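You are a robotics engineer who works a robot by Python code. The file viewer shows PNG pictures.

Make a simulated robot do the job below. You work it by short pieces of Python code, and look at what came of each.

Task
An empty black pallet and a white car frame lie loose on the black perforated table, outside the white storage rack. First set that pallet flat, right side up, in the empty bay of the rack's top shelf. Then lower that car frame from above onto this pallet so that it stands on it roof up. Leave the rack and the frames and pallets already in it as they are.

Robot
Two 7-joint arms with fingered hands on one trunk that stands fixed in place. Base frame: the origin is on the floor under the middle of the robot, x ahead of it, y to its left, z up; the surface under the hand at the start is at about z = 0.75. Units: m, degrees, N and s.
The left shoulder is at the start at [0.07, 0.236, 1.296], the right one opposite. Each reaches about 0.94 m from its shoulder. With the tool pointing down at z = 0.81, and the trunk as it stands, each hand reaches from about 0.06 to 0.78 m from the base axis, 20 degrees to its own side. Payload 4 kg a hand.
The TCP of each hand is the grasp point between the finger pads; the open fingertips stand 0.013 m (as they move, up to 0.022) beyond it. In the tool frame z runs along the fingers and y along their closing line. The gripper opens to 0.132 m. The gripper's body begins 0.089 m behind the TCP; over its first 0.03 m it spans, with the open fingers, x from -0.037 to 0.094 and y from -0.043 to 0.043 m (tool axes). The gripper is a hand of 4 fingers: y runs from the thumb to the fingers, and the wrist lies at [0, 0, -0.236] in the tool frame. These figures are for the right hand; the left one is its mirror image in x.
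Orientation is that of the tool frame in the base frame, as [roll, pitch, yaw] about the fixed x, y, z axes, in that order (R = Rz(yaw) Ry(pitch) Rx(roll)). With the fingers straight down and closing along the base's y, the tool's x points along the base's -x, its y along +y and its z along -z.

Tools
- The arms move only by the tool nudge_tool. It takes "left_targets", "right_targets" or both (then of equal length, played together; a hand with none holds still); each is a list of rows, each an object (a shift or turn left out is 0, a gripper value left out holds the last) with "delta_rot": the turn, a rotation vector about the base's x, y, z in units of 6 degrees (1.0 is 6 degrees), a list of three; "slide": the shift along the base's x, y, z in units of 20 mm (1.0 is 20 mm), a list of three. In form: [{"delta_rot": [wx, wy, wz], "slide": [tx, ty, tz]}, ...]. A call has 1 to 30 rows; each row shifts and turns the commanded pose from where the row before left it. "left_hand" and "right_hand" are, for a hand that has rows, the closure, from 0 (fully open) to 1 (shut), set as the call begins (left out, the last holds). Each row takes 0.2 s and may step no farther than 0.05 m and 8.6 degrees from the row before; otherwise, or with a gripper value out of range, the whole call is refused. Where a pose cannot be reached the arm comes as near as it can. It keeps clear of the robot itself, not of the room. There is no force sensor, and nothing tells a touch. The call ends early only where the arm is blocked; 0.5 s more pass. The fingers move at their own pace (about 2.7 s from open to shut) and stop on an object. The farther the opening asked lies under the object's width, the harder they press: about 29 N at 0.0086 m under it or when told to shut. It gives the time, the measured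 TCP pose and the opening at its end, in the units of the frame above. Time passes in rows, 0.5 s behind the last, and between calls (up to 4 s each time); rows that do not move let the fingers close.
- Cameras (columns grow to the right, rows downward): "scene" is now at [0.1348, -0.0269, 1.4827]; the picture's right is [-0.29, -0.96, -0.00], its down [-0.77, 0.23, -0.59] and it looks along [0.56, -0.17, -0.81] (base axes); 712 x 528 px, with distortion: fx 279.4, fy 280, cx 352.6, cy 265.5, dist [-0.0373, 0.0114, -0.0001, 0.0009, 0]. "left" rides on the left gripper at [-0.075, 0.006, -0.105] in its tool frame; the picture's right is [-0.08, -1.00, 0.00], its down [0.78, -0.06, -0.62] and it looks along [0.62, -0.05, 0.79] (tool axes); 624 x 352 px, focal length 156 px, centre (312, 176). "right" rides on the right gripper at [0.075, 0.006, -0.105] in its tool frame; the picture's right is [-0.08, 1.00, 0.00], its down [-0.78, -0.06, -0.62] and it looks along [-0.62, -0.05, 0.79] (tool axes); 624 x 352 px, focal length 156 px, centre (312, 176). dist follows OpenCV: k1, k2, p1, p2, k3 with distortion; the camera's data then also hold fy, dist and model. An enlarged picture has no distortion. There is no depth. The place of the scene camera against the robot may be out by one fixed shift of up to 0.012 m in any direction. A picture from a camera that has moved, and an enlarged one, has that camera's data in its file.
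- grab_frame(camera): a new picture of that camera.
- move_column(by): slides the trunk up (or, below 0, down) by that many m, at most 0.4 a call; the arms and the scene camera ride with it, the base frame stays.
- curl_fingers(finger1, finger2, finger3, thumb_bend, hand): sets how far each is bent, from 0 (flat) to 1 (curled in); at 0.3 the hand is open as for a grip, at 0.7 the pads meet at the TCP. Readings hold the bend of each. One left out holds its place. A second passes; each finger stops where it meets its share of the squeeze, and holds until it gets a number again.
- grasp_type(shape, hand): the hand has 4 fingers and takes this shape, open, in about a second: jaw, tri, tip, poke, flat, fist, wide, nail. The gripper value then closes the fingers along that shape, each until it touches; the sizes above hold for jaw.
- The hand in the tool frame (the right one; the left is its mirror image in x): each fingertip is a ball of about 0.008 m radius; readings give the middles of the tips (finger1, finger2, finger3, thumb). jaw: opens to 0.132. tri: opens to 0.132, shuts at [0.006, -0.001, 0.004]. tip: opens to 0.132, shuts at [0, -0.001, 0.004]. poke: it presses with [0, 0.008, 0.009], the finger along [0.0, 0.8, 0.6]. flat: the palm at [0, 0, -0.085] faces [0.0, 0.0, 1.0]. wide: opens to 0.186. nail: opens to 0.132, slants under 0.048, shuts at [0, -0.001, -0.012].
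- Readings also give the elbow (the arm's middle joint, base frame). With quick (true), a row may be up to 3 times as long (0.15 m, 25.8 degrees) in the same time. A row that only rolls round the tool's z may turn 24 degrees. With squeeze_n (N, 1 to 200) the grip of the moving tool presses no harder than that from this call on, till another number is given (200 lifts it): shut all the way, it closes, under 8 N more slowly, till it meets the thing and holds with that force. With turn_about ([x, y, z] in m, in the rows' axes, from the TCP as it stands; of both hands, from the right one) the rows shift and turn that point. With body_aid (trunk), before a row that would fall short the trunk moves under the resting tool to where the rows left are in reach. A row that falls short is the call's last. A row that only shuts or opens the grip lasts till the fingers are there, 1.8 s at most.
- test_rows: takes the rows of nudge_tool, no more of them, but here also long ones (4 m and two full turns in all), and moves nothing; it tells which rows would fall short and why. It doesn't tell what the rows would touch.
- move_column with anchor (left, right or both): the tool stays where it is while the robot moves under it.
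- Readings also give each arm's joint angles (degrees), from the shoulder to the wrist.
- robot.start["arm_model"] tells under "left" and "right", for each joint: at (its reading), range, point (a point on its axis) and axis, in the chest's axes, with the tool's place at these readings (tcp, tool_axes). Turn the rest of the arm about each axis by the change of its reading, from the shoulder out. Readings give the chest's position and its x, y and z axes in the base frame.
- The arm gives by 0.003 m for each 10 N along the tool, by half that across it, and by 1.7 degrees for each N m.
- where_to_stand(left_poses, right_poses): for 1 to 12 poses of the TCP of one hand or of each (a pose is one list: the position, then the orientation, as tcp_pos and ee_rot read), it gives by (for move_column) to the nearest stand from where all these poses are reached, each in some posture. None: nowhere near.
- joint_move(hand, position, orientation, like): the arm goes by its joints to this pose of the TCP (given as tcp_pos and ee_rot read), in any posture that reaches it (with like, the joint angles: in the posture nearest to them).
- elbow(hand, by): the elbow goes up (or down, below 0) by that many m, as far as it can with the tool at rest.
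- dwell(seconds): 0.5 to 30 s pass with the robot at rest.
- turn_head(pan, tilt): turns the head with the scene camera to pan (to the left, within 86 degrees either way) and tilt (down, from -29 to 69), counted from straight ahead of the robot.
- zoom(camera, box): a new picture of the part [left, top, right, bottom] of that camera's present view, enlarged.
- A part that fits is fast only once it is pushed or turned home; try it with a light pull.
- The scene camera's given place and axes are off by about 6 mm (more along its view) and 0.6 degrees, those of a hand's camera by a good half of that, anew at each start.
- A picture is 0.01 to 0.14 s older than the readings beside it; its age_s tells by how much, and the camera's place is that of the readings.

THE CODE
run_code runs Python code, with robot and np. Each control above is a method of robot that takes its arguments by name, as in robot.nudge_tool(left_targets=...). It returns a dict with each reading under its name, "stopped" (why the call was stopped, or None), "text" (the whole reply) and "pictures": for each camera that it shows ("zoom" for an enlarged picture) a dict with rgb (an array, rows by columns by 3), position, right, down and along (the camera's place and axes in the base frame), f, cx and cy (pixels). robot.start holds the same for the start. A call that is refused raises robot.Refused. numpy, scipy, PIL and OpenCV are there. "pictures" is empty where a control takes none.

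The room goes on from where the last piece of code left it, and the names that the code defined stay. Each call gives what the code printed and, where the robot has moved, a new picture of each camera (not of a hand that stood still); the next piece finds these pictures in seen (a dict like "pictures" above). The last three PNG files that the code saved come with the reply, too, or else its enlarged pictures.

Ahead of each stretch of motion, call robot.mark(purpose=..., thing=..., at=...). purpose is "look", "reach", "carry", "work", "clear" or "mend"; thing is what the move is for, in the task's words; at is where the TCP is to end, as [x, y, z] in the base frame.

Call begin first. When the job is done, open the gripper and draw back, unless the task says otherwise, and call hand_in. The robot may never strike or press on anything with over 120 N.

Request:
begin()

```text
The code runs in /workdir/runs/start0.
time_s: 0.0
left_tcp_pos: [0.4837, -0.0485, 1.2728]
left_ee_rot: [179.9, 0.0, 179.9]
left_width: 0.1317
left_shape: jaw
left_bend: [0.3, 0.3, 0.3, 0.3]
left_fingertips: [[-0.0223, 0.0741, 0.0048], [-0.0003, 0.0746, 0.0053], [0.024, 0.0743, 0.0049], [0.0006, -0.0761, 0.0048]]
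left_joint angles: [146.7, -3.1, -118.7, 82.7, -66.9, 59.9, -96.5]
left_elbow: [0.2707, 0.1878, 1.5767]
right_tcp_pos: [0.4902, -0.4552, 1.2086]
right_ee_rot: [179.9, 0.0, 179.9]
right_width: 0.1319
right_shape: jaw
right_bend: [0.3, 0.3, 0.3, 0.3]
right_fingertips: [[0.024, 0.0738, 0.0049], [-0.0001, 0.0746, 0.005], [-0.0224, 0.0737, 0.0049], [0.0003, -0.0754, 0.0045]]
right_joint angles: [-18.0, 141.2, 12.7, 95.7, -69.2, 46.0, 29.2]
right_elbow: [0.1831, -0.4489, 1.5457]
trunk travel left (down, up): [-0.775, 0.165]
chest position: [0.0047, -0.0028, 1.295]
chest axes: [[1.0, -0.0004, -0.0031], [0.0004, 1.0, 0.0017], [0.0031, -0.0017, 1.0]]
head pan, tilt: [-16.8, 53.8]
at 0 s; pictures: scene, right, left
```

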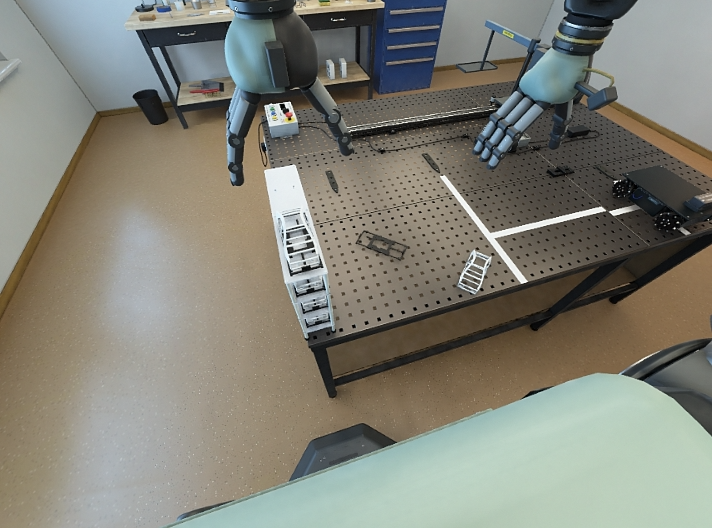

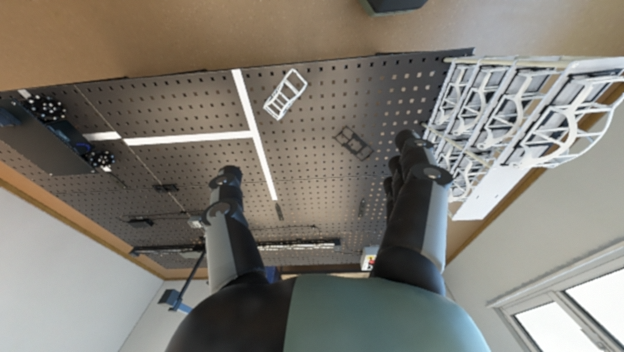

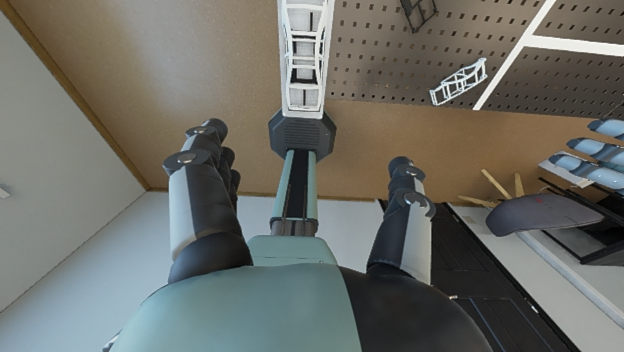

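```python
from PIL import Image
import cv2
print(robot.start.keys())
for k,v in robot.start['pictures'].items():
    print(k,{a:(b if a!='rgb' else b.shape) for a,b in v.items()})
print(robot.start['arm_model'])
Z={}
def zm(name,cam,box):
    r=robot.zoom(camera=cam,box=box)
    p=r['pictures']['zoom']
    Z[name]=p
    Image.fromarray(p['rgb']).save(name+'.png')
    print(name,{a:(b if a!='rgb' else b.shape) for a,b in p.items()})
    return p
zm('rack','scene',[210,150,400,350])
zm('pal','scene',[340,210,430,280])
zm('car','scene',[430,235,520,305])
```

```text
dict_keys(['stopped', 'text', 'time_s', 'left_tcp_pos', 'left_ee_rot', 'left_width', 'left_shape', 'left_bend', 'left_fingertips', 'left_joint angles', 'left_elbow', 'right_tcp_pos', 'right_ee_rot', 'right_width', 'right_shape', 'right_bend', 'right_fingertips', 'right_joint angles', 'right_elbow', 'trunk travel left (down, up)', 'chest position', 'chest axes', 'head pan, tilt', 'pictures', 'arm_model'])
scene {'position': array([ 0.1348, -0.0269,  1.4827]), 'right': array([-2.898e-01, -9.571e-01, -8.000e-04]), 'down': array([-0.774 ,  0.2348, -0.588 ]), 'along': array([ 0.563 , -0.1698, -0.8088]), 'f': 279.4, 'cx': 352.6, 'cy': 265.5, 'fy': 280.0, 'dist': array([-0.0373,  0.0114, -0.0001,  0.0009,  0.    ]), 'model': 'radial', 'age_s': 0.086, 'rgb': (528, 712, 3)}
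right {'position': array([ 0.4158, -0.447 ,  1.3132]), 'right': array([0.0785, 0.9969, 0.0018]), 'down': array([ 0.7853, -0.0629,  0.616 ]), 'along': array([ 0.6142, -0.0469, -0.7877]), 'f': 156.4, 'cx': 312.0, 'cy': 176.0, 'age_s': 0.11, 'rgb': (352, 624, 3)}
left {'position': array([ 0.5571, -0.0437,  1.3765]), 'right': array([ 7.530e-02, -9.972e-01, -1.000e-04]), 'down': array([-0.7845, -0.0593,  0.6173]), 'along': array([-0.6155, -0.0465, -0.7867]), 'f': 156.4, 'cx': 312.0, 'cy': 176.0, 'age_s': 0.088, 'rgb': (352, 624, 3)}
{'left': {'at': [146.75, -3.11, -118.67, 82.73, -66.91, 59.95, -96.5], 'range': [[-66.0, 170.0], [-23.0, 147.0], [-147.0, 147.0], [2.0, 144.0], [-84.0, 84.0], [-115.0, 115.0], [-172.0, 172.0]], 'point': [[0.066, 0.1645, 0.0002], [0.066, 0.2377, 0.0001], [0.1228, 0.2322, 0.0873], [0.2671, 0.1919, 0.2813], [0.4064, -0.0518, 0.2548], [0.4741, -0.0443, 0.2158], [0.4744, -0.0444, 0.1608]], 'axis': [[0.0, -1.0, 0.0017], [-0.8379, 0.0009, 0.5458], [-0.545, 0.0528, -0.8368], [0.7494, 0.4782, -0.4579], [-0.493, -0.0585, -0.8681], [-0.1126, 0.9936, -0.003], [-0.0053, 0.0025, 1.0]], 'slides': [False, False, False, False, False, False, False], 'tcp': [0.4754, -0.0448, -0.0205], 'tool_axes': [[-1.0, 0.0005, -0.0053], [0.0005, 1.0, -0.0024], [0.0053, -0.0025, -1.0]]}, 'right': {'at': [-18.04, 141.19, 12.68, 95.75, -69.22, 45.97, 29.21], 'range': [[-66.0, 170.0], [-23.0, 147.0], [-147.0, 147.0], [2.0, 144.0], [-84.0, 84.0], [-115.0, 115.0], [-172.0, 172.0]], 'point': [[0.066, -0.16, 0.0008], [0.066, -0.2333, 0.0009], [0.0909, -0.2985, 0.0783], [0.1795, -0.4452, 0.2536], [0.4539, -0.399, 0.2084], [0.4817, -0.4484, 0.1541], [0.482, -0.4485, 0.0991]], 'axis': [[0.0, -1.0, 0.0017], [-0.9518, 0.0005, 0.3067], [0.239, -0.6255, 0.7427], [-0.0214, 0.7613, 0.648], [0.3351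, -0.6052, 0.7221], [0.8731, 0.4875, 0.0035], [0.0053, -0.0023, -1.0]], 'slides': [False, False, False, False, False, False, False], 'tcp': [0.483, -0.4489, -0.0822], 'tool_axes': [[-1.0, 0.0005, -0.0053], [0.0005, 1.0, -0.0022], [0.0053, -0.0023, -1.0]]}}
rack {'position': array([ 0.1348, -0.0269,  1.4827]), 'right': array([-2.898e-01, -9.571e-01, -8.000e-04]), 'down': array([-0.774 ,  0.2348, -0.588 ]), 'along': array([ 0.563 , -0.1698, -0.8088]), 'f': 725.6, 'cx': 482.1, 'cy': 303.9, 'age_s': 0.086, 'rgb': (526, 712, 3)}
pal {'position': array([ 0.1348, -0.0269,  1.4827]), 'right': array([-2.898e-01, -9.571e-01, -8.000e-04]), 'down': array([-0.774 ,  0.2348, -0.588 ]), 'along': array([ 0.563 , -0.1698, -0.8088]), 'f': 2096.2, 'cx': 112.0, 'cy': 416.8, 'age_s': 0.086, 'rgb': (526, 712, 3)}
car {'position': array([ 0.1348, -0.0269,  1.4827]), 'right': array([-2.898e-01, -9.571e-01, -8.000e-04]), 'down': array([-0.774 ,  0.2348, -0.588 ]), 'along': array([ 0.563 , -0.1698, -0.8088]), 'f': 2081.2, 'cx': -563.4, 'cy': 229.0, 'age_s': 0.086, 'rgb': (526, 712, 3)}
at 0 s; pictures: rack.png, pal.png, car.png
```

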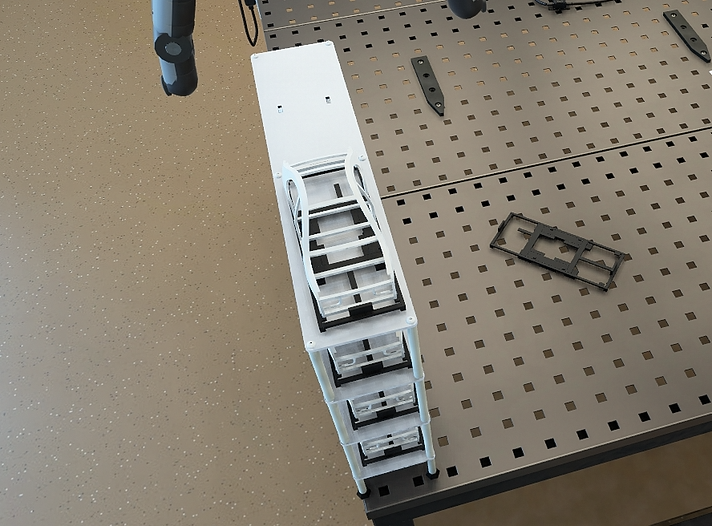

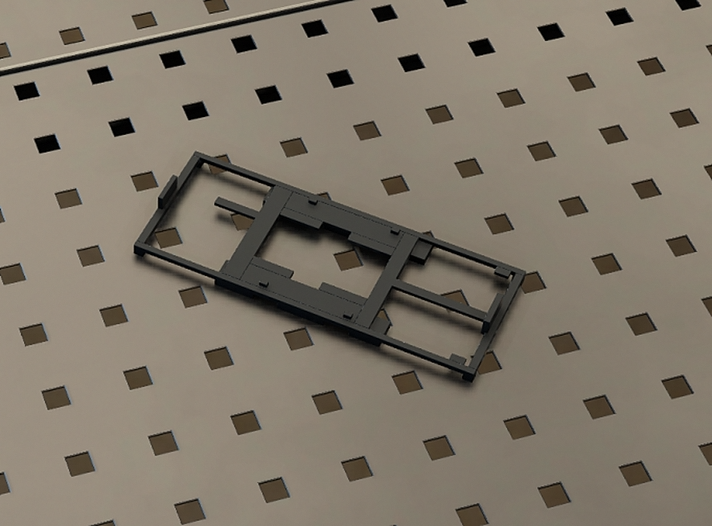

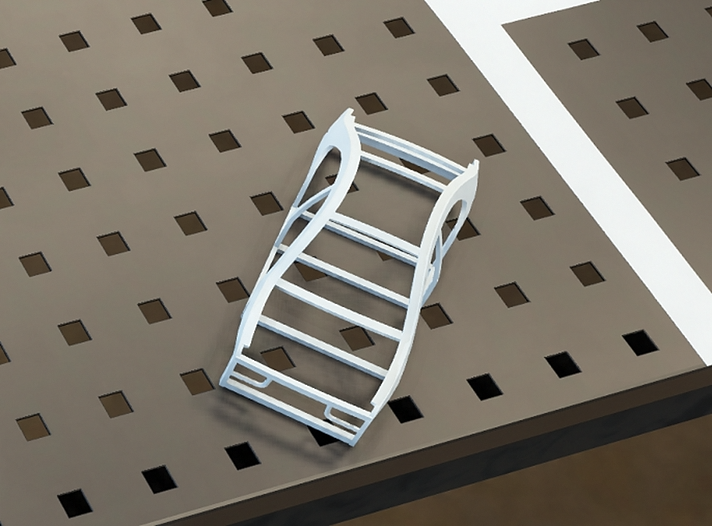

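```python
zm('rack_top','scene',[255,190,345,290])
zm('bay','scene',[245,160,335,225])
zm('l_rack','left',[240,0,380,130])
```

```text
rack_top {'position': array([ 0.1348, -0.0269,  1.4827]), 'right': array([-2.898e-01, -9.571e-01, -8.000e-04]), 'down': array([-0.774 ,  0.2348, -0.588 ]), 'along': array([ 0.563 , -0.1698, -0.8088]), 'f': 1463.1, 'cx': 633.6, 'cy': 397.2, 'age_s': 0.086, 'rgb': (526, 712, 3)}
bay {'position': array([ 0.1348, -0.0269,  1.4827]), 'right': array([-2.898e-01, -9.571e-01, -8.000e-04]), 'down': array([-0.774 ,  0.2348, -0.588 ]), 'along': array([ 0.563 , -0.1698, -0.8088]), 'f': 2180.0, 'cx': 849.5, 'cy': 835.7, 'age_s': 0.086, 'rgb': (526, 712, 3)}
l_rack {'position': array([ 0.5571, -0.0437,  1.3765]), 'right': array([ 7.530e-02, -9.972e-01, -1.000e-04]), 'down': array([-0.7845, -0.0593,  0.6173]), 'along': array([-0.6155, -0.0465, -0.7867]), 'f': 423.6, 'cx': 317.4, 'cy': 476.6, 'age_s': 0.088, 'rgb': (352, 624, 3)}
at 0 s; pictures: rack_top.png, bay.png, l_rack.png
```

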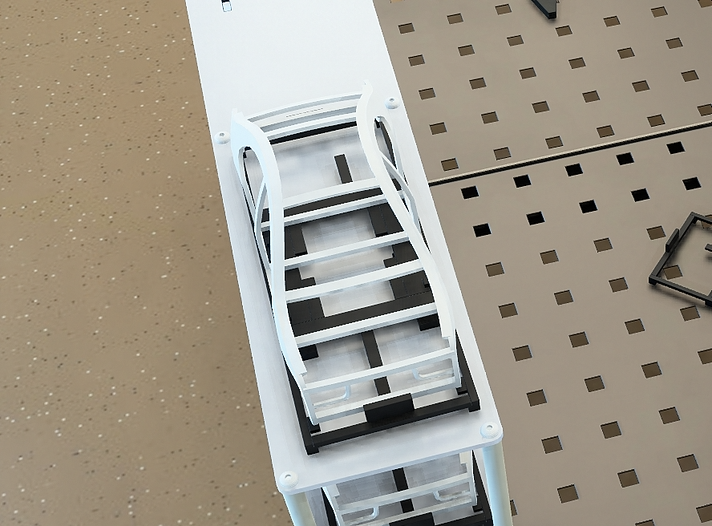

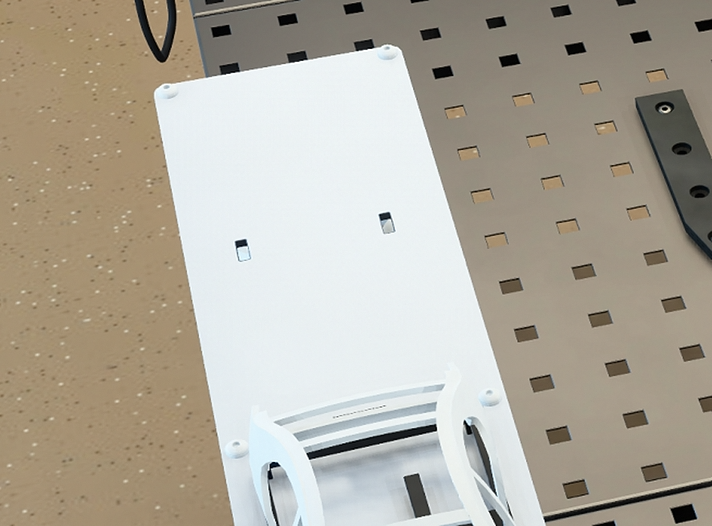

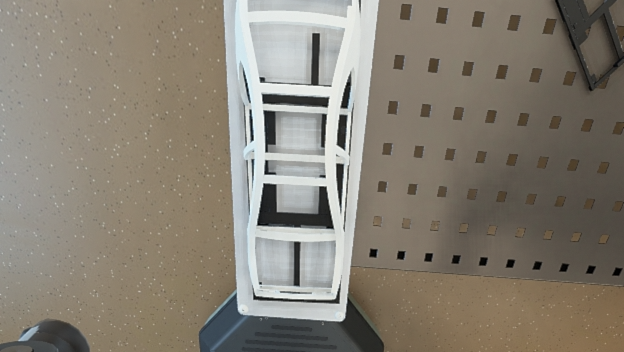

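```python
zm('r_rack','right',[420,30,624,230])
zm('r_car','right',[240,55,335,130])
zm('l_car','left',[410,45,510,120])
```

```text
r_rack {'position': array([ 0.4158, -0.447 ,  1.3132]), 'right': array([0.0785, 0.9969, 0.0018]), 'down': array([ 0.7853, -0.0629,  0.616 ]), 'along': array([ 0.6142, -0.0469, -0.7877]), 'f': 275.3, 'cx': 74.9, 'cy': 257.0, 'age_s': 0.11, 'rgb': (352, 624, 3)}
r_car {'position': array([ 0.4158, -0.447 ,  1.3132]), 'right': array([0.0785, 0.9969, 0.0018]), 'down': array([ 0.7853, -0.0629,  0.616 ]), 'along': array([ 0.6142, -0.0469, -0.7877]), 'f': 734.2, 'cx': 427.0, 'cy': 567.9, 'age_s': 0.11, 'rgb': (352, 624, 3)}
l_car {'position': array([ 0.5571, -0.0437,  1.3765]), 'right': array([ 7.530e-02, -9.972e-01, -1.000e-04]), 'down': array([-0.7845, -0.0593,  0.6173]), 'along': array([-0.6155, -0.0465, -0.7867]), 'f': 734.2, 'cx': -382.6, 'cy': 614.8, 'age_s': 0.088, 'rgb': (352, 624, 3)}
at 0 s; pictures: r_rack.png, r_car.png, l_car.png
```

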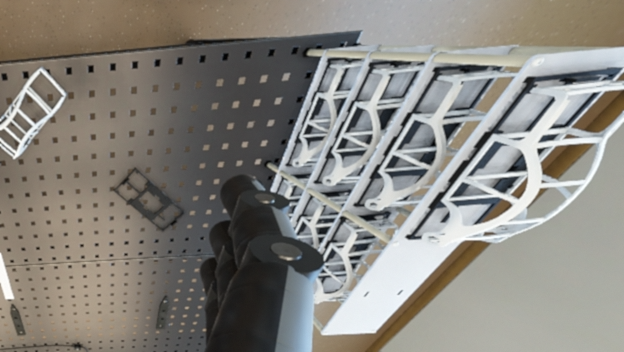

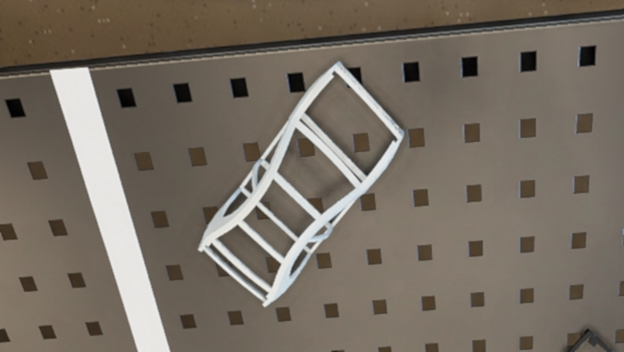

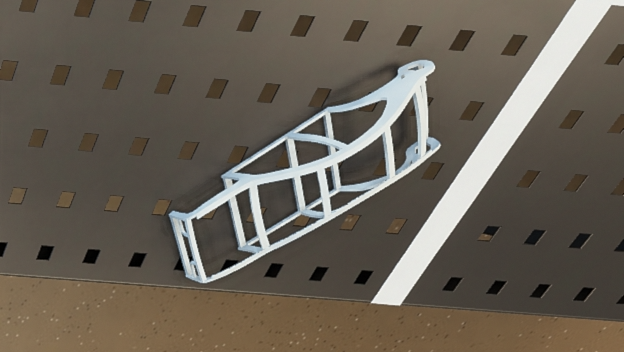

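```python
def ray(p,u,v):
    u=float(u);v=float(v)
    if 'dist' in p and p['dist'] is not None:
        K=np.array([[p['f'],0,p['cx']],[0,p.get('fy',p['f']),p['cy']],[0,0,1]])
        x,y=cv2.undistortPoints(np.array([[[u,v]]]),K,np.array(p['dist']))[0,0]
    else:
        x=(u-p['cx'])/p['f']; y=(v-p['cy'])/p.get('fy',p['f'])
    d=x*np.array(p['right'])+y*np.array(p['down'])+np.array(p['along'])
    return np.array(p['position'],float),d/np.linalg.norm(d)
def onz(p,u,v,z):
    o,d=ray(p,u,v); return o+d*(z-o[2])/d[2]
def tri(obs):
    A=np.zeros((3,3));b=np.zeros(3);rs=[]
    for p,u,v in obs:
        o,d=ray(p,u,v);M=np.eye(3)-np.outer(d,d);A+=M;b+=M@o;rs.append((o,M))
    X=np.linalg.solve(A,b)
    return X,[round(float(np.linalg.norm(M@(X-o))),4) for o,M in rs]
def proj(p,X):
    X=np.atleast_2d(np.array(X,float))-np.array(p['position'])
    R=np.array([p['right'],p['down'],p['along']])
    c=X@np.linalg.inv(R)
    x=c[:,0]/c[:,2];y=c[:,1]/c[:,2]
    if 'dist' in p and p['dist'] is not None:
        k1,k2,p1,p2,k3=p['dist'];r2=x*x+y*y;k=1+k1*r2+k2*r2*r2+k3*r2**3
        x,y=x*k+2*p1*x*y+p2*(r2+2*x*x),y*k+p1*(r2+2*y*y)+2*p2*x*y
    return np.stack([p['f']*x+p['cx'],p.get('fy',p['f'])*y+p['cy']],1)
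def crop(p,box,s,name,gamma=1.0,grid=20):
    im=p['rgb'][box[1]:box[3],box[0]:box[2]]
    im=(255*(im/255.)**gamma).astype(np.uint8)
    im=cv2.resize(im,None,fx=s,fy=s,interpolation=cv2.INTER_CUBIC)
    im=np.ascontiguousarray(im)
    if grid:
        for u in range((box[0]//grid+1)*grid,box[2],grid):
            x=int((u-box[0]+.5)*s); cv2.line(im,(x,0),(x,8),(255,0,0),1); cv2.putText(im,str(u),(x-12,20),0,0.35,(255,0,0),1)
        for v in range((box[1]//grid+1)*grid,box[3],grid):
            y=int((v-box[1]+.5)*s); cv2.line(im,(0,y),(8,y),(255,0,0),1); cv2.putText(im,str(v),(10,y+4),0,0.35,(255,0,0),1)
    Image.fromarray(im).save(name+'.png')
np.set_printoptions(precision=4,suppress=True)
zm('r_pal','right',[305,115,405,171])
zm('r_top','right',[490,40,624,180])
crop(Z['pal'],(120,130,540,400),3,'pal_c',0.6)
```

```text
r_pal {'position': array([ 0.4158, -0.447 ,  1.3132]), 'right': array([0.0785, 0.9969, 0.0018]), 'down': array([ 0.7853, -0.0629,  0.616 ]), 'along': array([ 0.6142, -0.0469, -0.7877]), 'f': 976.1, 'cx': 43.7, 'cy': 381.9, 'age_s': 0.11, 'rgb': (352, 624, 3)}
r_top {'position': array([ 0.4158, -0.447 ,  1.3132]), 'right': array([0.0785, 0.9969, 0.0018]), 'down': array([ 0.7853, -0.0629,  0.616 ]), 'along': array([ 0.6142, -0.0469, -0.7877]), 'f': 393.3, 'cx': -160.5, 'cy': 341.9, 'age_s': 0.11, 'rgb': (352, 624, 3)}
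at 0 s; pictures: r_pal.png, r_top.png, pal_c.png
```

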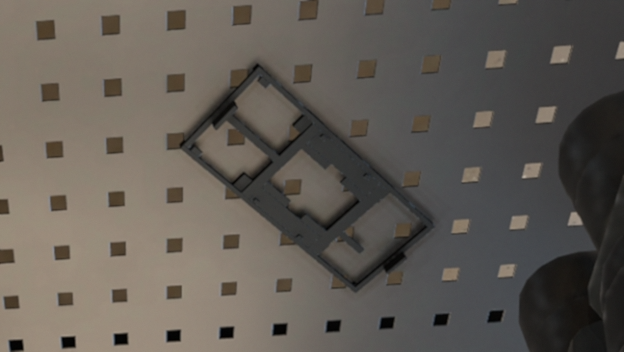

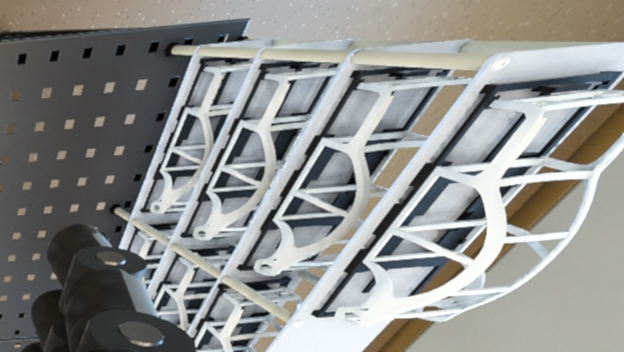

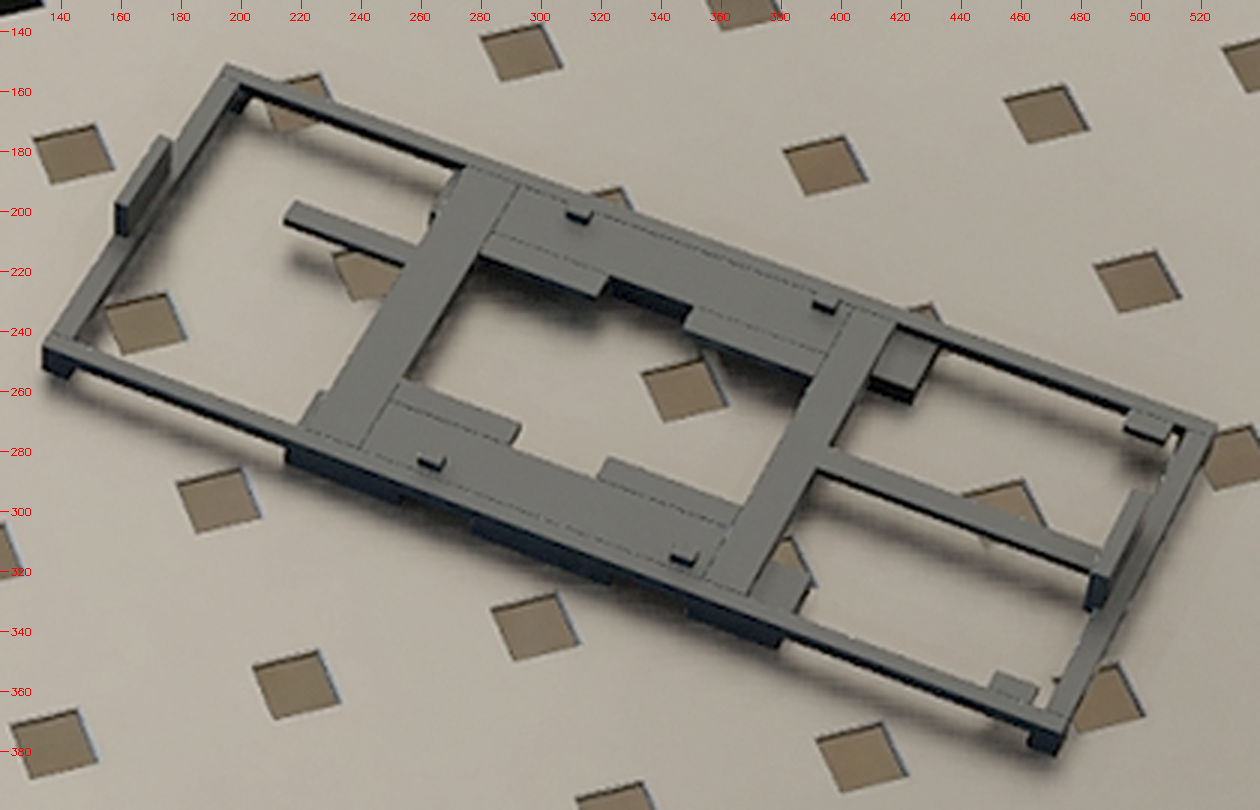

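```python
P=Z['pal'];Q=Z['r_pal']
pc={}
for n,a,b in [('A',(195.5,151),(356,291)),('B',(134,244),(434,225)),('C',(473,371),(257,62)),('D',(525.5,271),(179,147))]:
    X,e=tri([(P,*a),(Q,*b)]);pc[n]=X;print(n,X,e, onz(P,*a,0.76),onz(Q,*b,0.76))
for a,b in ['AB','BC','CD','DA']: print(a,b,np.linalg.norm(pc[a]-pc[b]))
# holes
for uv in [(348,259),(294,147),(367,130),(439,114),(395,185),(468,168),(193,296),(218,357)]:
    print(uv,onz(P,*uv,0.75))
# shelf screws
T=Z['rack_top'];B=Z['bay']
print(tri([(T,288,477),(Z['l_rack'],244,309)]))
print(tri([(T,490,430),(Z['r_top'],501,63)]))
print(tri([(T,392,102),(Z['r_top'],297,322)]))
crop(Z['rack_top'],(200,60,530,510),3,'rt_c',1.3)
crop(Z['car'],(200,90,500,460),3,'car_c',1.2)
crop(Z['r_top'],(270,30,624,352),3,'rtop_c',1.2)
```

```text
A [ 0.7881 -0.2637  0.7504] [0.0043, 0.0043] [ 0.7742 -0.2609  0.76  ] [ 0.7867 -0.2649  0.76  ]
B [ 0.742  -0.2186  0.7489] [0.0042, 0.0042] [ 0.7277 -0.2162  0.76  ] [ 0.7401 -0.2211  0.76  ]
C [ 0.6261 -0.3392  0.7495] [0.0029, 0.0029] [ 0.6159 -0.3353  0.76  ] [ 0.6249 -0.3399  0.76  ]
D [ 0.6745 -0.3845  0.7487] [0.0043, 0.0043] [ 0.6614 -0.3797  0.76  ] [ 0.6736 -0.3841  0.76  ]
A B 0.06453806378430672
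B C 0.16721374091575011
C D 0.06636681030963873
D A 0.16589070849138338
(348, 259) [ 0.6989 -0.3098  0.75  ]
(294, 147) [ 0.7718 -0.3098  0.75  ]
(367, 130) [ 0.7721 -0.3471  0.75  ]
(439, 114) [ 0.772  -0.3842  0.75  ]
(395, 185) [ 0.7351 -0.347   0.75  ]
(468, 168) [ 0.7352 -0.384   0.75  ]
(193, 296) [ 0.6987 -0.2352  0.75  ]
(218, 357) [ 0.6625 -0.2349  0.75  ]
(array([0.4507, 0.0083, 1.0316]), [0.0019, 0.0019])
(array([ 0.4556, -0.0646,  1.0309]), [0.0045, 0.0045])
(array([ 0.6416, -0.0654,  1.0311]), [0.0033, 0.0033])
at 0 s; pictures: rt_c.png, car_c.png, rtop_c.png
```

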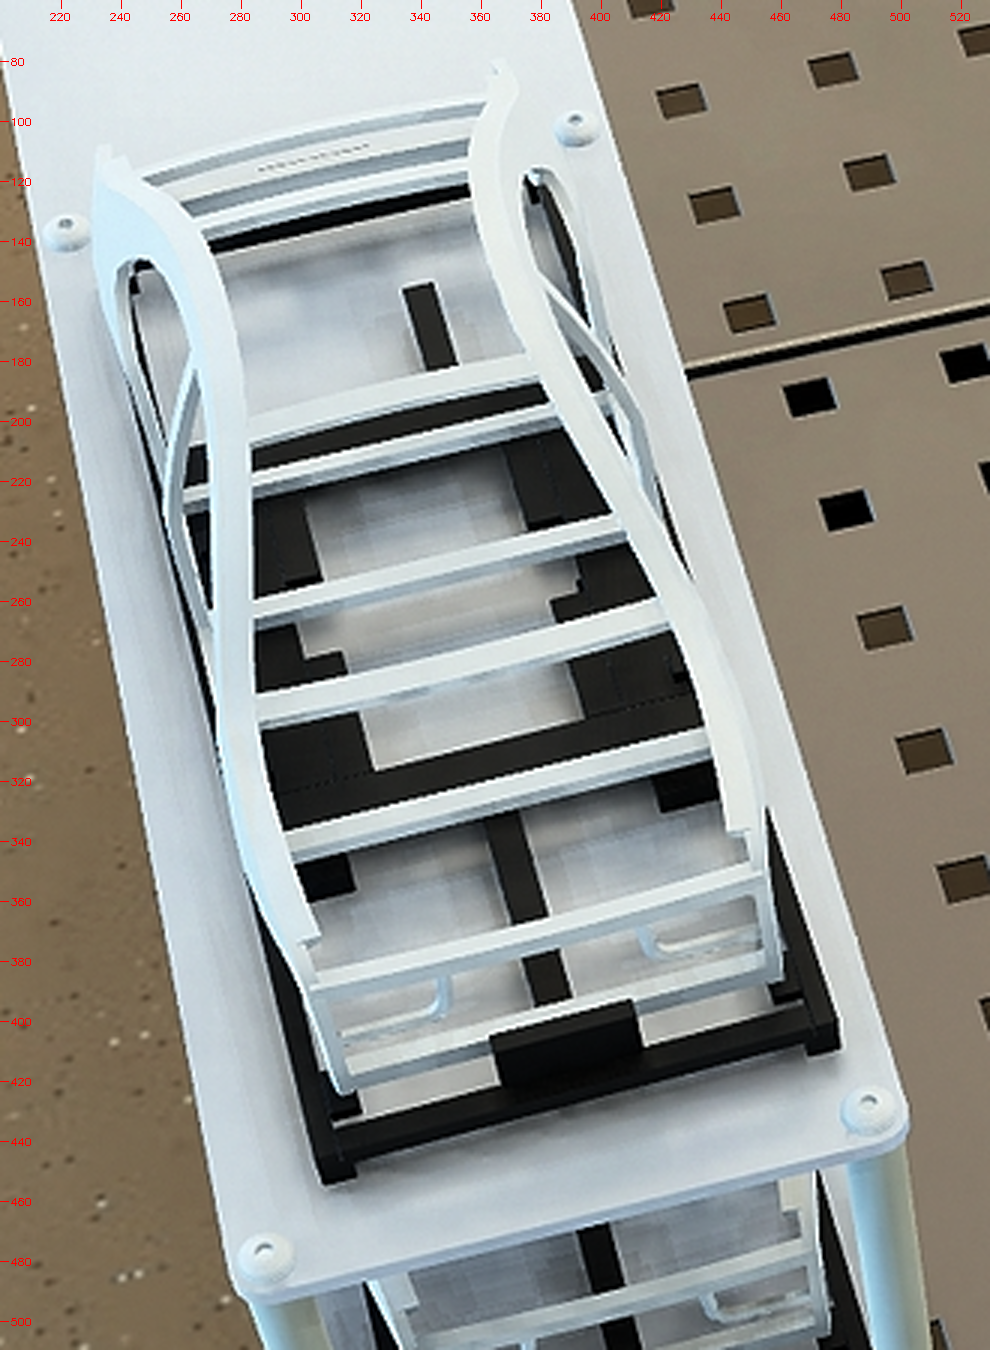

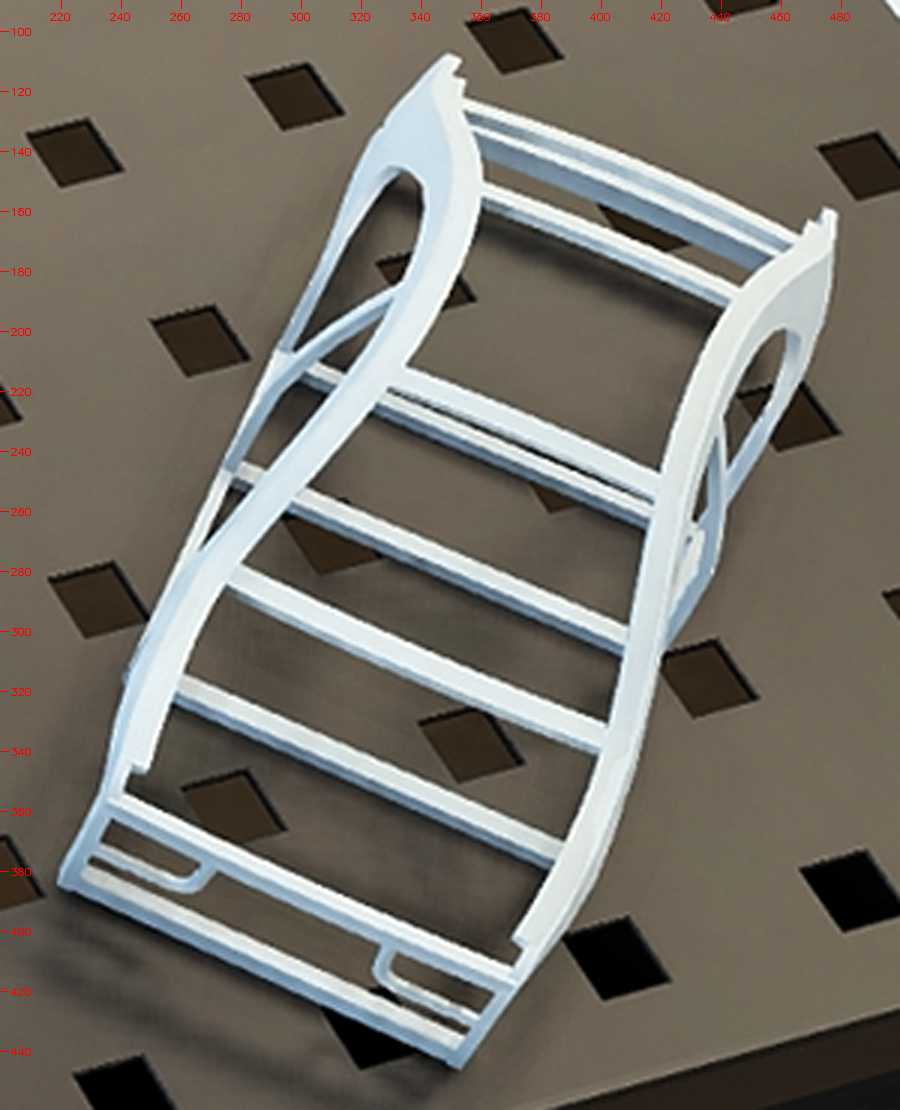

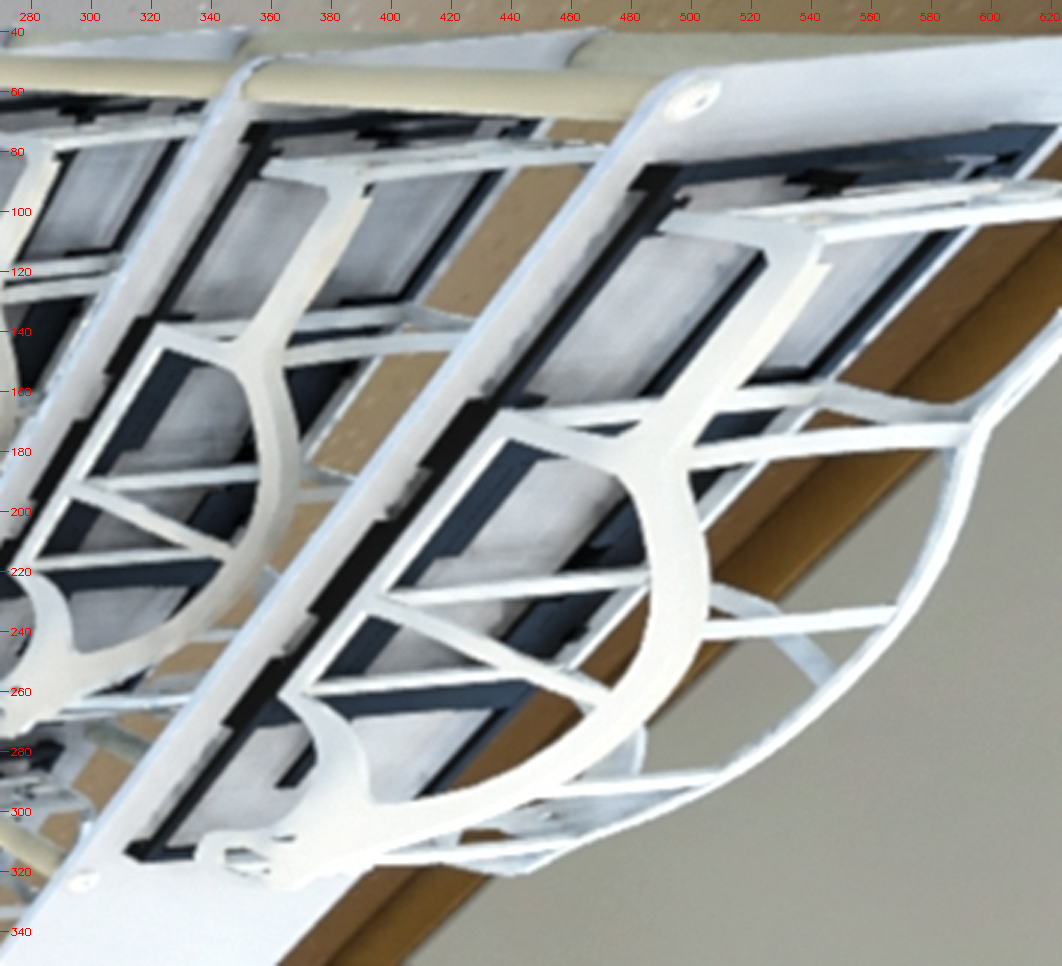

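```python
def zq(cam,box):
    return robot.zoom(camera=cam,box=box)['pictures']['zoom']
tiles0={'scene':[],'right':[],'left':[]}
for b in [[320,230,460,340],[440,200,580,310],[320,140,460,245],[440,130,580,235],[540,170,680,275]]:
    tiles0['scene'].append(zq('scene',b))
for b in [[240,50,400,140],[100,65,260,155],[250,120,410,210],[90,130,250,220],[340,45,500,135]]:
    tiles0['right'].append(zq('right',b))
for b in [[325,0,485,90],[325,30,485,120],[464,0,624,90],[464,40,624,130]]:
    tiles0['left'].append(zq('left',b))
def mosaic(ps,name,cols=2):
    ims=[p['rgb'] if isinstance(p,dict) else p for p in ps]
    while len(ims)%cols: ims.append(np.zeros_like(ims[0]))
    Image.fromarray(np.vstack([np.hstack(ims[i:i+cols]) for i in range(0,len(ims),cols)])).save(name+'.png')
for k in tiles0: mosaic(tiles0[k],'m_'+k)
```

```text
at 0 s; pictures: m_scene.png, m_right.png, m_left.png
```

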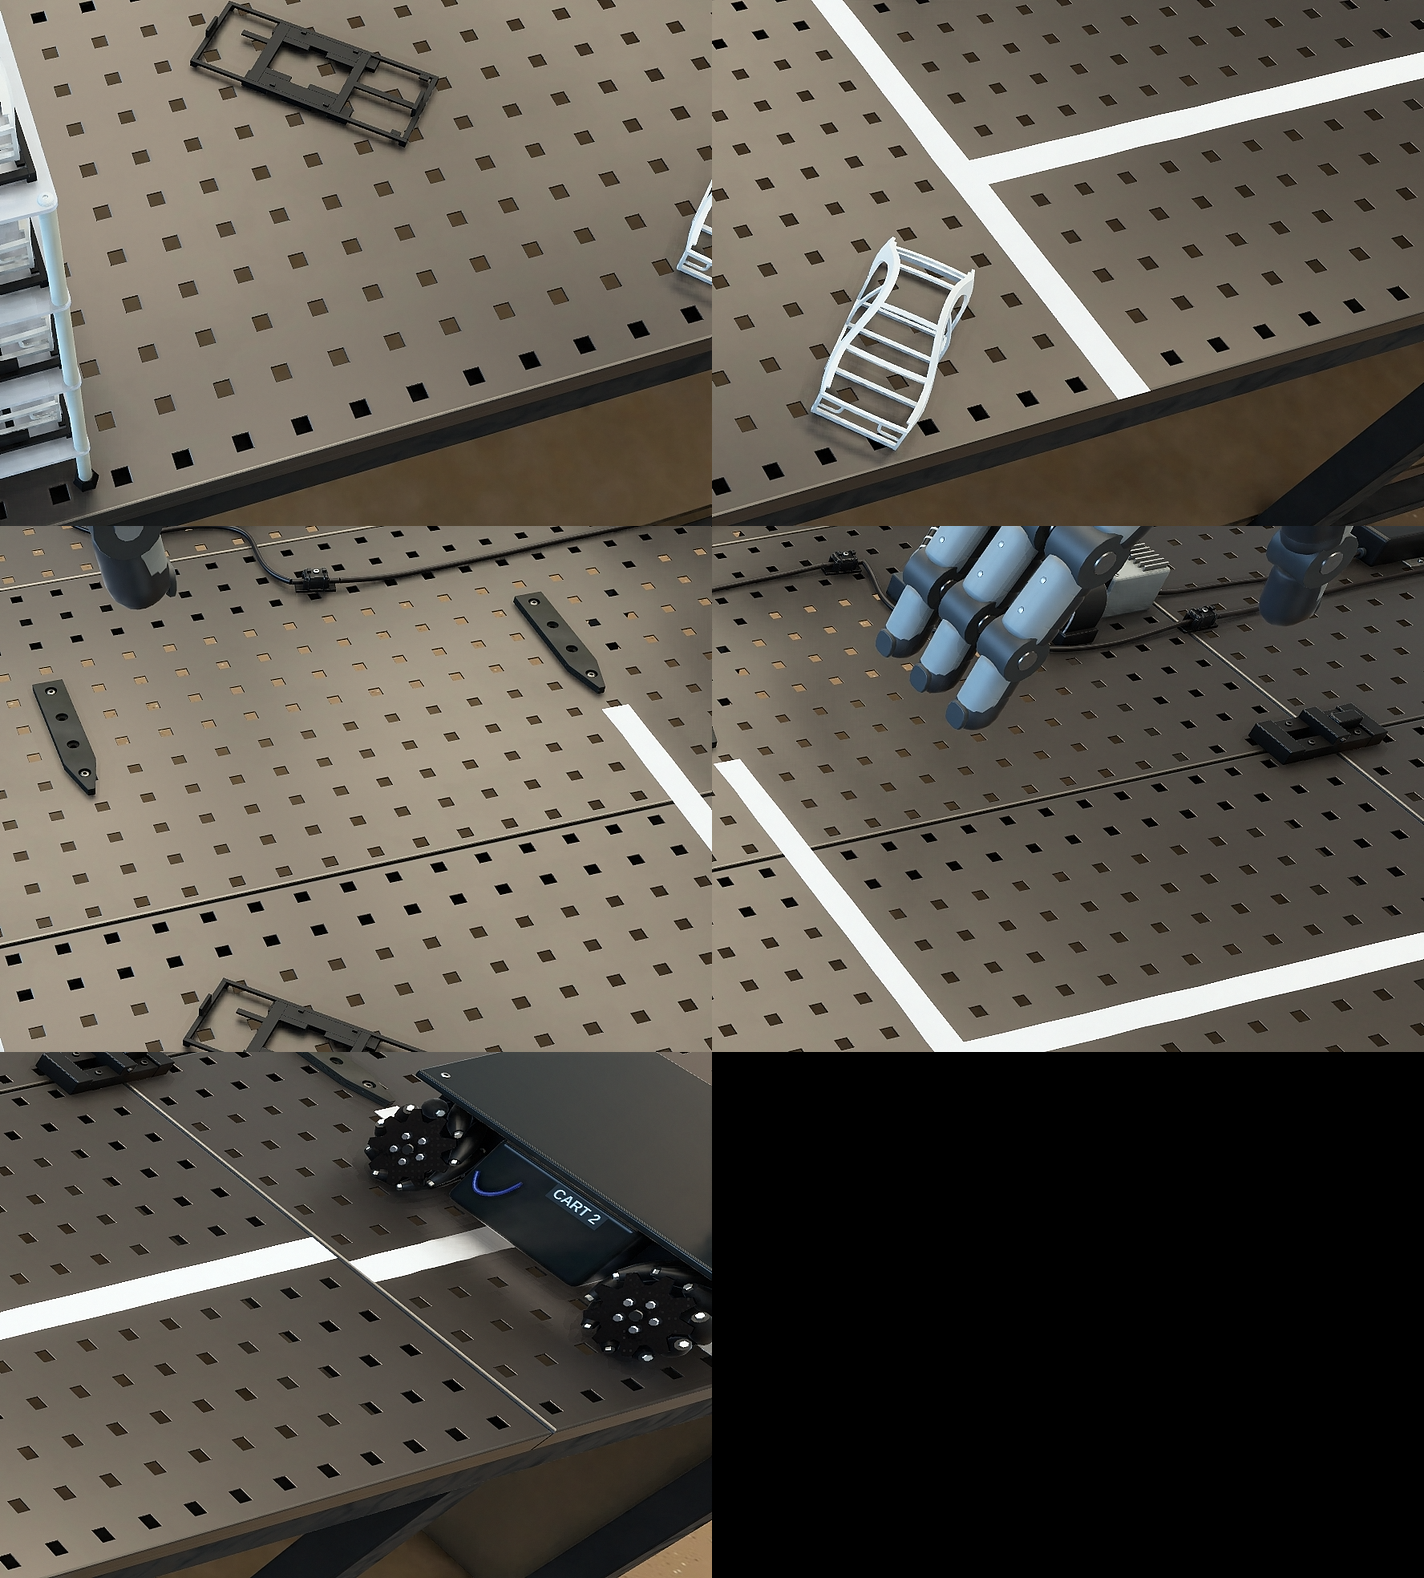

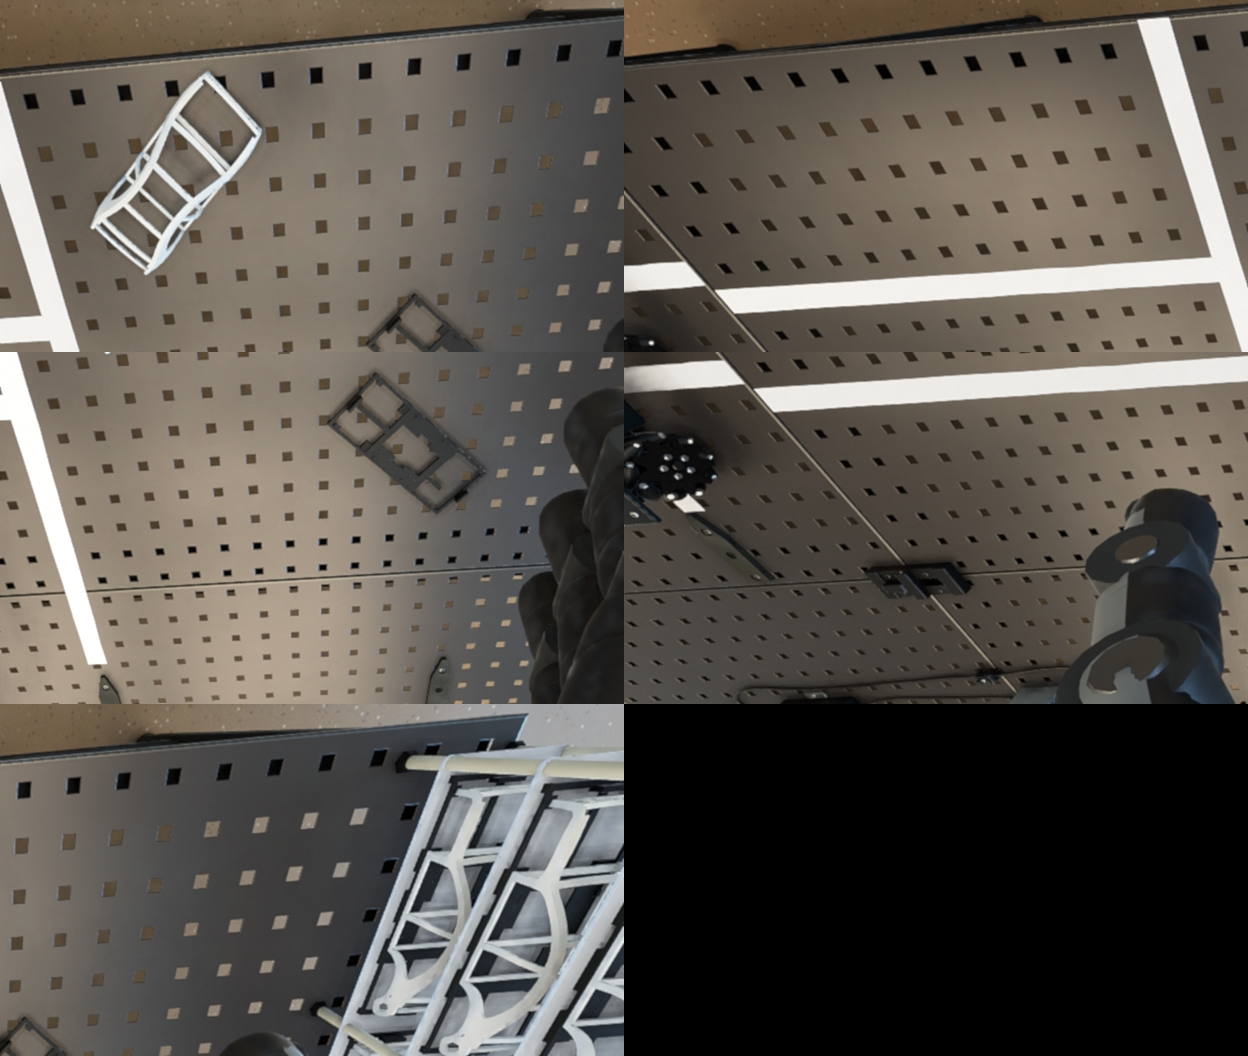

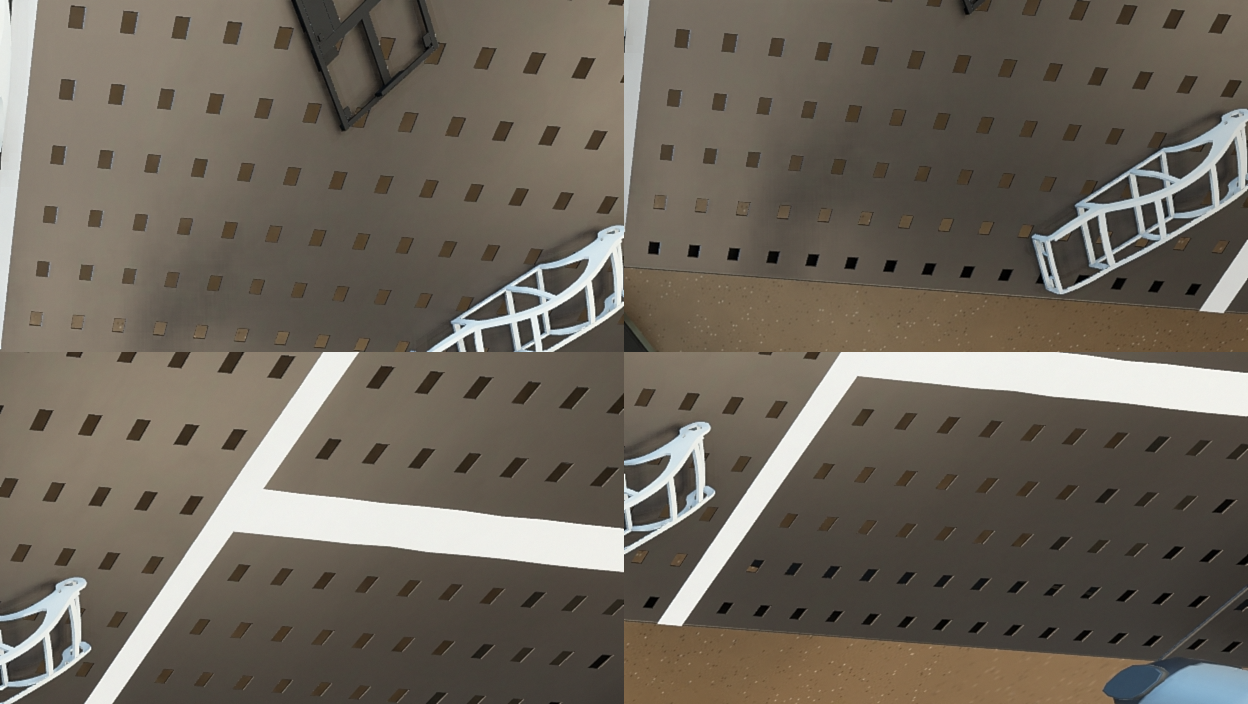

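```python
from scipy.spatial.transform import Rotation as Rot
from scipy.optimize import least_squares
from scipy import ndimage as ndi
def camR(p):
    R=np.array([p['right'],p['down'],p['along']],float).T
    u,s,vt=np.linalg.svd(R);return u@vt
def corr(p,c):
    R=camR(p);q=dict(p)
    q['position']=np.array(p['position'])+R@c[:3]
    R2=R@Rot.from_rotvec(c[3:6]).as_matrix()
    q['right'],q['down'],q['along']=R2.T
    return q
def gridpt(g,i,j):
    x0,y0,z,yaw,pit=g
    i=np.asarray(i,float);j=np.asarray(j,float)
    return np.stack([x0+pit*(i*np.cos(yaw)-j*np.sin(yaw)),y0+pit*(i*np.sin(yaw)+j*np.cos(yaw)),z+0*i],-1)
def detect(p,g,irange=range(-6,5),jrange=range(-16,8),h=0.016,maxoff=0.009):
    out=[];n=65;s=np.linspace(-h,h,n);gx,gy=np.meshgrid(s,s,indexing='ij');res=s[1]-s[0]
    H,W=p['rgb'].shape[:2];im=p['rgb'].astype(np.float32)
    for i in irange:
        for j in jrange:
            c=gridpt(g,i,j)
            if (c-p['position'])@p['along']<0.02: continue
            X=np.stack([c[0]+gx,c[1]+gy,c[2]+0*gx],-1).reshape(-1,3)
            uv=proj(p,X).astype(np.float32)
            if uv.min()<1 or uv[:,0].max()>W-2 or uv[:,1].max()>H-2: continue
            pa=cv2.remap(im,uv[:,0].reshape(n,n),uv[:,1].reshape(n,n),cv2.INTER_LINEAR)
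            med=np.median(pa.reshape(-1,3),0)
            d=np.linalg.norm(pa-med,axis=2)
            top=np.percentile(d,95)
            if top<14: continue
            m=ndi.binary_fill_holes(d>top*0.5)
            l,k=ndi.label(m)
            if k==0: continue
            sz=ndi.sum(m,l,range(1,k+1));b=np.argmax(sz)+1;mm=l==b
            if sz.sum()>1.1*sz.max(): continue
            A=sz.max()*res*res
            if not 0.7e-4<A<1.35e-4: continue
            xs=gx[mm];ys=gy[mm]
            if not(0.0024<xs.std()<0.0035 and 0.0024<ys.std()<0.0035): continue
            if max(abs(xs.mean()),abs(ys.mean()))>maxoff: continue
            u=proj(p,[c[0]+xs.mean(),c[1]+ys.mean(),c[2]])[0]
            out.append((i,j,u[0],u[1],xs.mean(),ys.mean(),A))
    return np.array(out).reshape(-1,7)
g=np.array([0.705,-0.311,0.745,0,0.0374])
cal={k:np.zeros(6) for k in tiles0}
for k in tiles0:
    for p in tiles0[k]:
        d=detect(p,g); print(k,len(d),d[:,4:].mean(0)*1e3 if len(d) else '',d[:,4:6].std(0)*1e3 if len(d) else '')
```

```text
scene 73 [-0.6118 -0.3526  0.118 ] [1.1817 0.6063]
scene 70 [-0.726  -2.4352  0.1129] [1.291  0.6321]
scene 42 [-2.9265 -0.8976  0.1117] [0.673  0.5874]
scene 41 [-2.229  -2.436   0.1088] [0.7729 0.5336]
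scene 7 [ 0.7586 -3.2654  0.1099] [0.5118 0.1043]
right 13 [8.4547 0.5967 0.1078] [0.4024 0.2124]
right 26 [7.5733 0.4731 0.1043] [0.9319 0.3918]
right 78 [6.8326 0.188  0.0979] [1.0838 0.479 ]
right 16 [ 5.6735 -0.1413  0.1007] [0.6121 0.1812]
right 0  
left 48 [ 4.7844 -2.4301  0.1183] [1.0099 0.5638]
left 38 [ 5.2258 -2.6652  0.1196] [1.0729 0.6271]
left 27 [ 6.939  -3.4552  0.1075] [0.9725 0.5273]
left 13 [ 8.2484 -4.3446  0.1115] [0.5239 0.5553]
at 0 s; pictures: none, as the robot has not moved
```

```python
OBS=[]  # (cam, picture(meta), ij, uv)
def addobs(cam,p,g,c,**kw):
    d=detect(corr(p,c),g,**kw)
    if len(d): OBS.append((cam,p,d[:,:2],d[:,2:4]))
    return d
cal={'scene':np.zeros(6),'right':np.zeros(6),'left':np.zeros(6)}
g0={'scene':g.copy(),'right':g+[0.007,0,0,0,0],'left':g+[0.006,-0.003,0,0,0]}
for k in tiles0:
    for p in tiles0[k]: addobs(k,p,g0[k],cal[k])
names=['scene','right','left']
sig={'scene':np.array([.008,.008,.010,.0105,.0105,.0105]),'right':np.array([.003,.003,.004,.006,.006,.006]),'left':np.array([.003,.003,.004,.006,.006,.006])}
def fit(g,cal,pitch=None):
    def f(x):
        r=[];gg=x[:5];cc={k:x[5+6*i:11+6*i] for i,k in enumerate(names)}
        for cam,p,ij,uv in OBS:
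            e=(proj(corr(p,cc[cam]),gridpt(gg,ij[:,0],ij[:,1]))-uv)/0.7
            r.append(e.ravel())
        for k in names: r.append(cc[k]/sig[k])
        if pitch: r.append([(gg[4]-pitch)/1e-6])
        return np.concatenate(r)
    x0=np.concatenate([g]+[cal[k] for k in names])
    s=least_squares(f,x0,x_scale=0.001,loss='soft_l1',f_scale=2)
    C=np.linalg.inv(s.jac.T@s.jac)
    print('rms',np.sqrt(np.mean(s.fun**2)),'g',s.x[:5],s.x[4]*1e3,'sd',np.sqrt(np.diag(C))[:5]*1e3)
    cc={k:s.x[5+6*i:11+6*i] for i,k in enumerate(names)}
    for k in names: print(k,cc[k][:3]*1e3,np.degrees(cc[k][3:]))
    return s.x[:5],cc
g,cal=fit(g,cal)
OBS=[]
for k in tiles0:
    for p in tiles0[k]: addobs(k,p,g,cal[k],maxoff=0.002)
g,cal=fit(g,cal)
g38,cal38=fit(g,cal,0.038)
```

```text
rms 1.3278916934788823 g [ 0.7198 -0.3091  0.7478  0.0008  0.0373] 37.29027736764067 sd [3.5302 2.4104 6.0067 3.9296 0.349 ]
scene [ 5.7148 -5.6678  3.5047] [ 0.4914 -0.7885  0.0896]
right [ 0.2774 -2.7799  0.1976] [-0.8814  0.2303 -0.1906]
left [-0.4215 -0.1974 -3.9665] [ 0.8637 -0.383   0.0983]
rms 1.2642180656713675 g [ 0.7201 -0.3091  0.7478  0.001   0.0373] 37.29924183931028 sd [3.5483 2.4123 6.0208 3.9255 0.3494]
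scene [ 5.9503 -6.0182  3.0685] [ 0.4797 -0.8094  0.0795]
right [ 0.3164 -2.8741 -0.0072] [-0.9161  0.2201 -0.1939]
left [-0.3932 -0.3541 -3.9479] [ 0.87   -0.3691  0.0953]
rms 1.265053865625478 g [ 0.7252 -0.3105  0.737   0.0008  0.038 ] 37.99999489611057 sd [2.6239 2.7946 2.7802 3.9366 0.001 ]
scene [ 3.9189 -2.4507 -3.294 ] [ 0.4794 -0.8028  0.0882]
right [-3.5788 -3.2683 -0.0881] [-0.9141  0.2074 -0.1878]
left [-3.8156 -1.4691 -6.2454] [ 0.8786 -0.3773  0.1015]
at 0 s; pictures: none, as the robot has not moved
```

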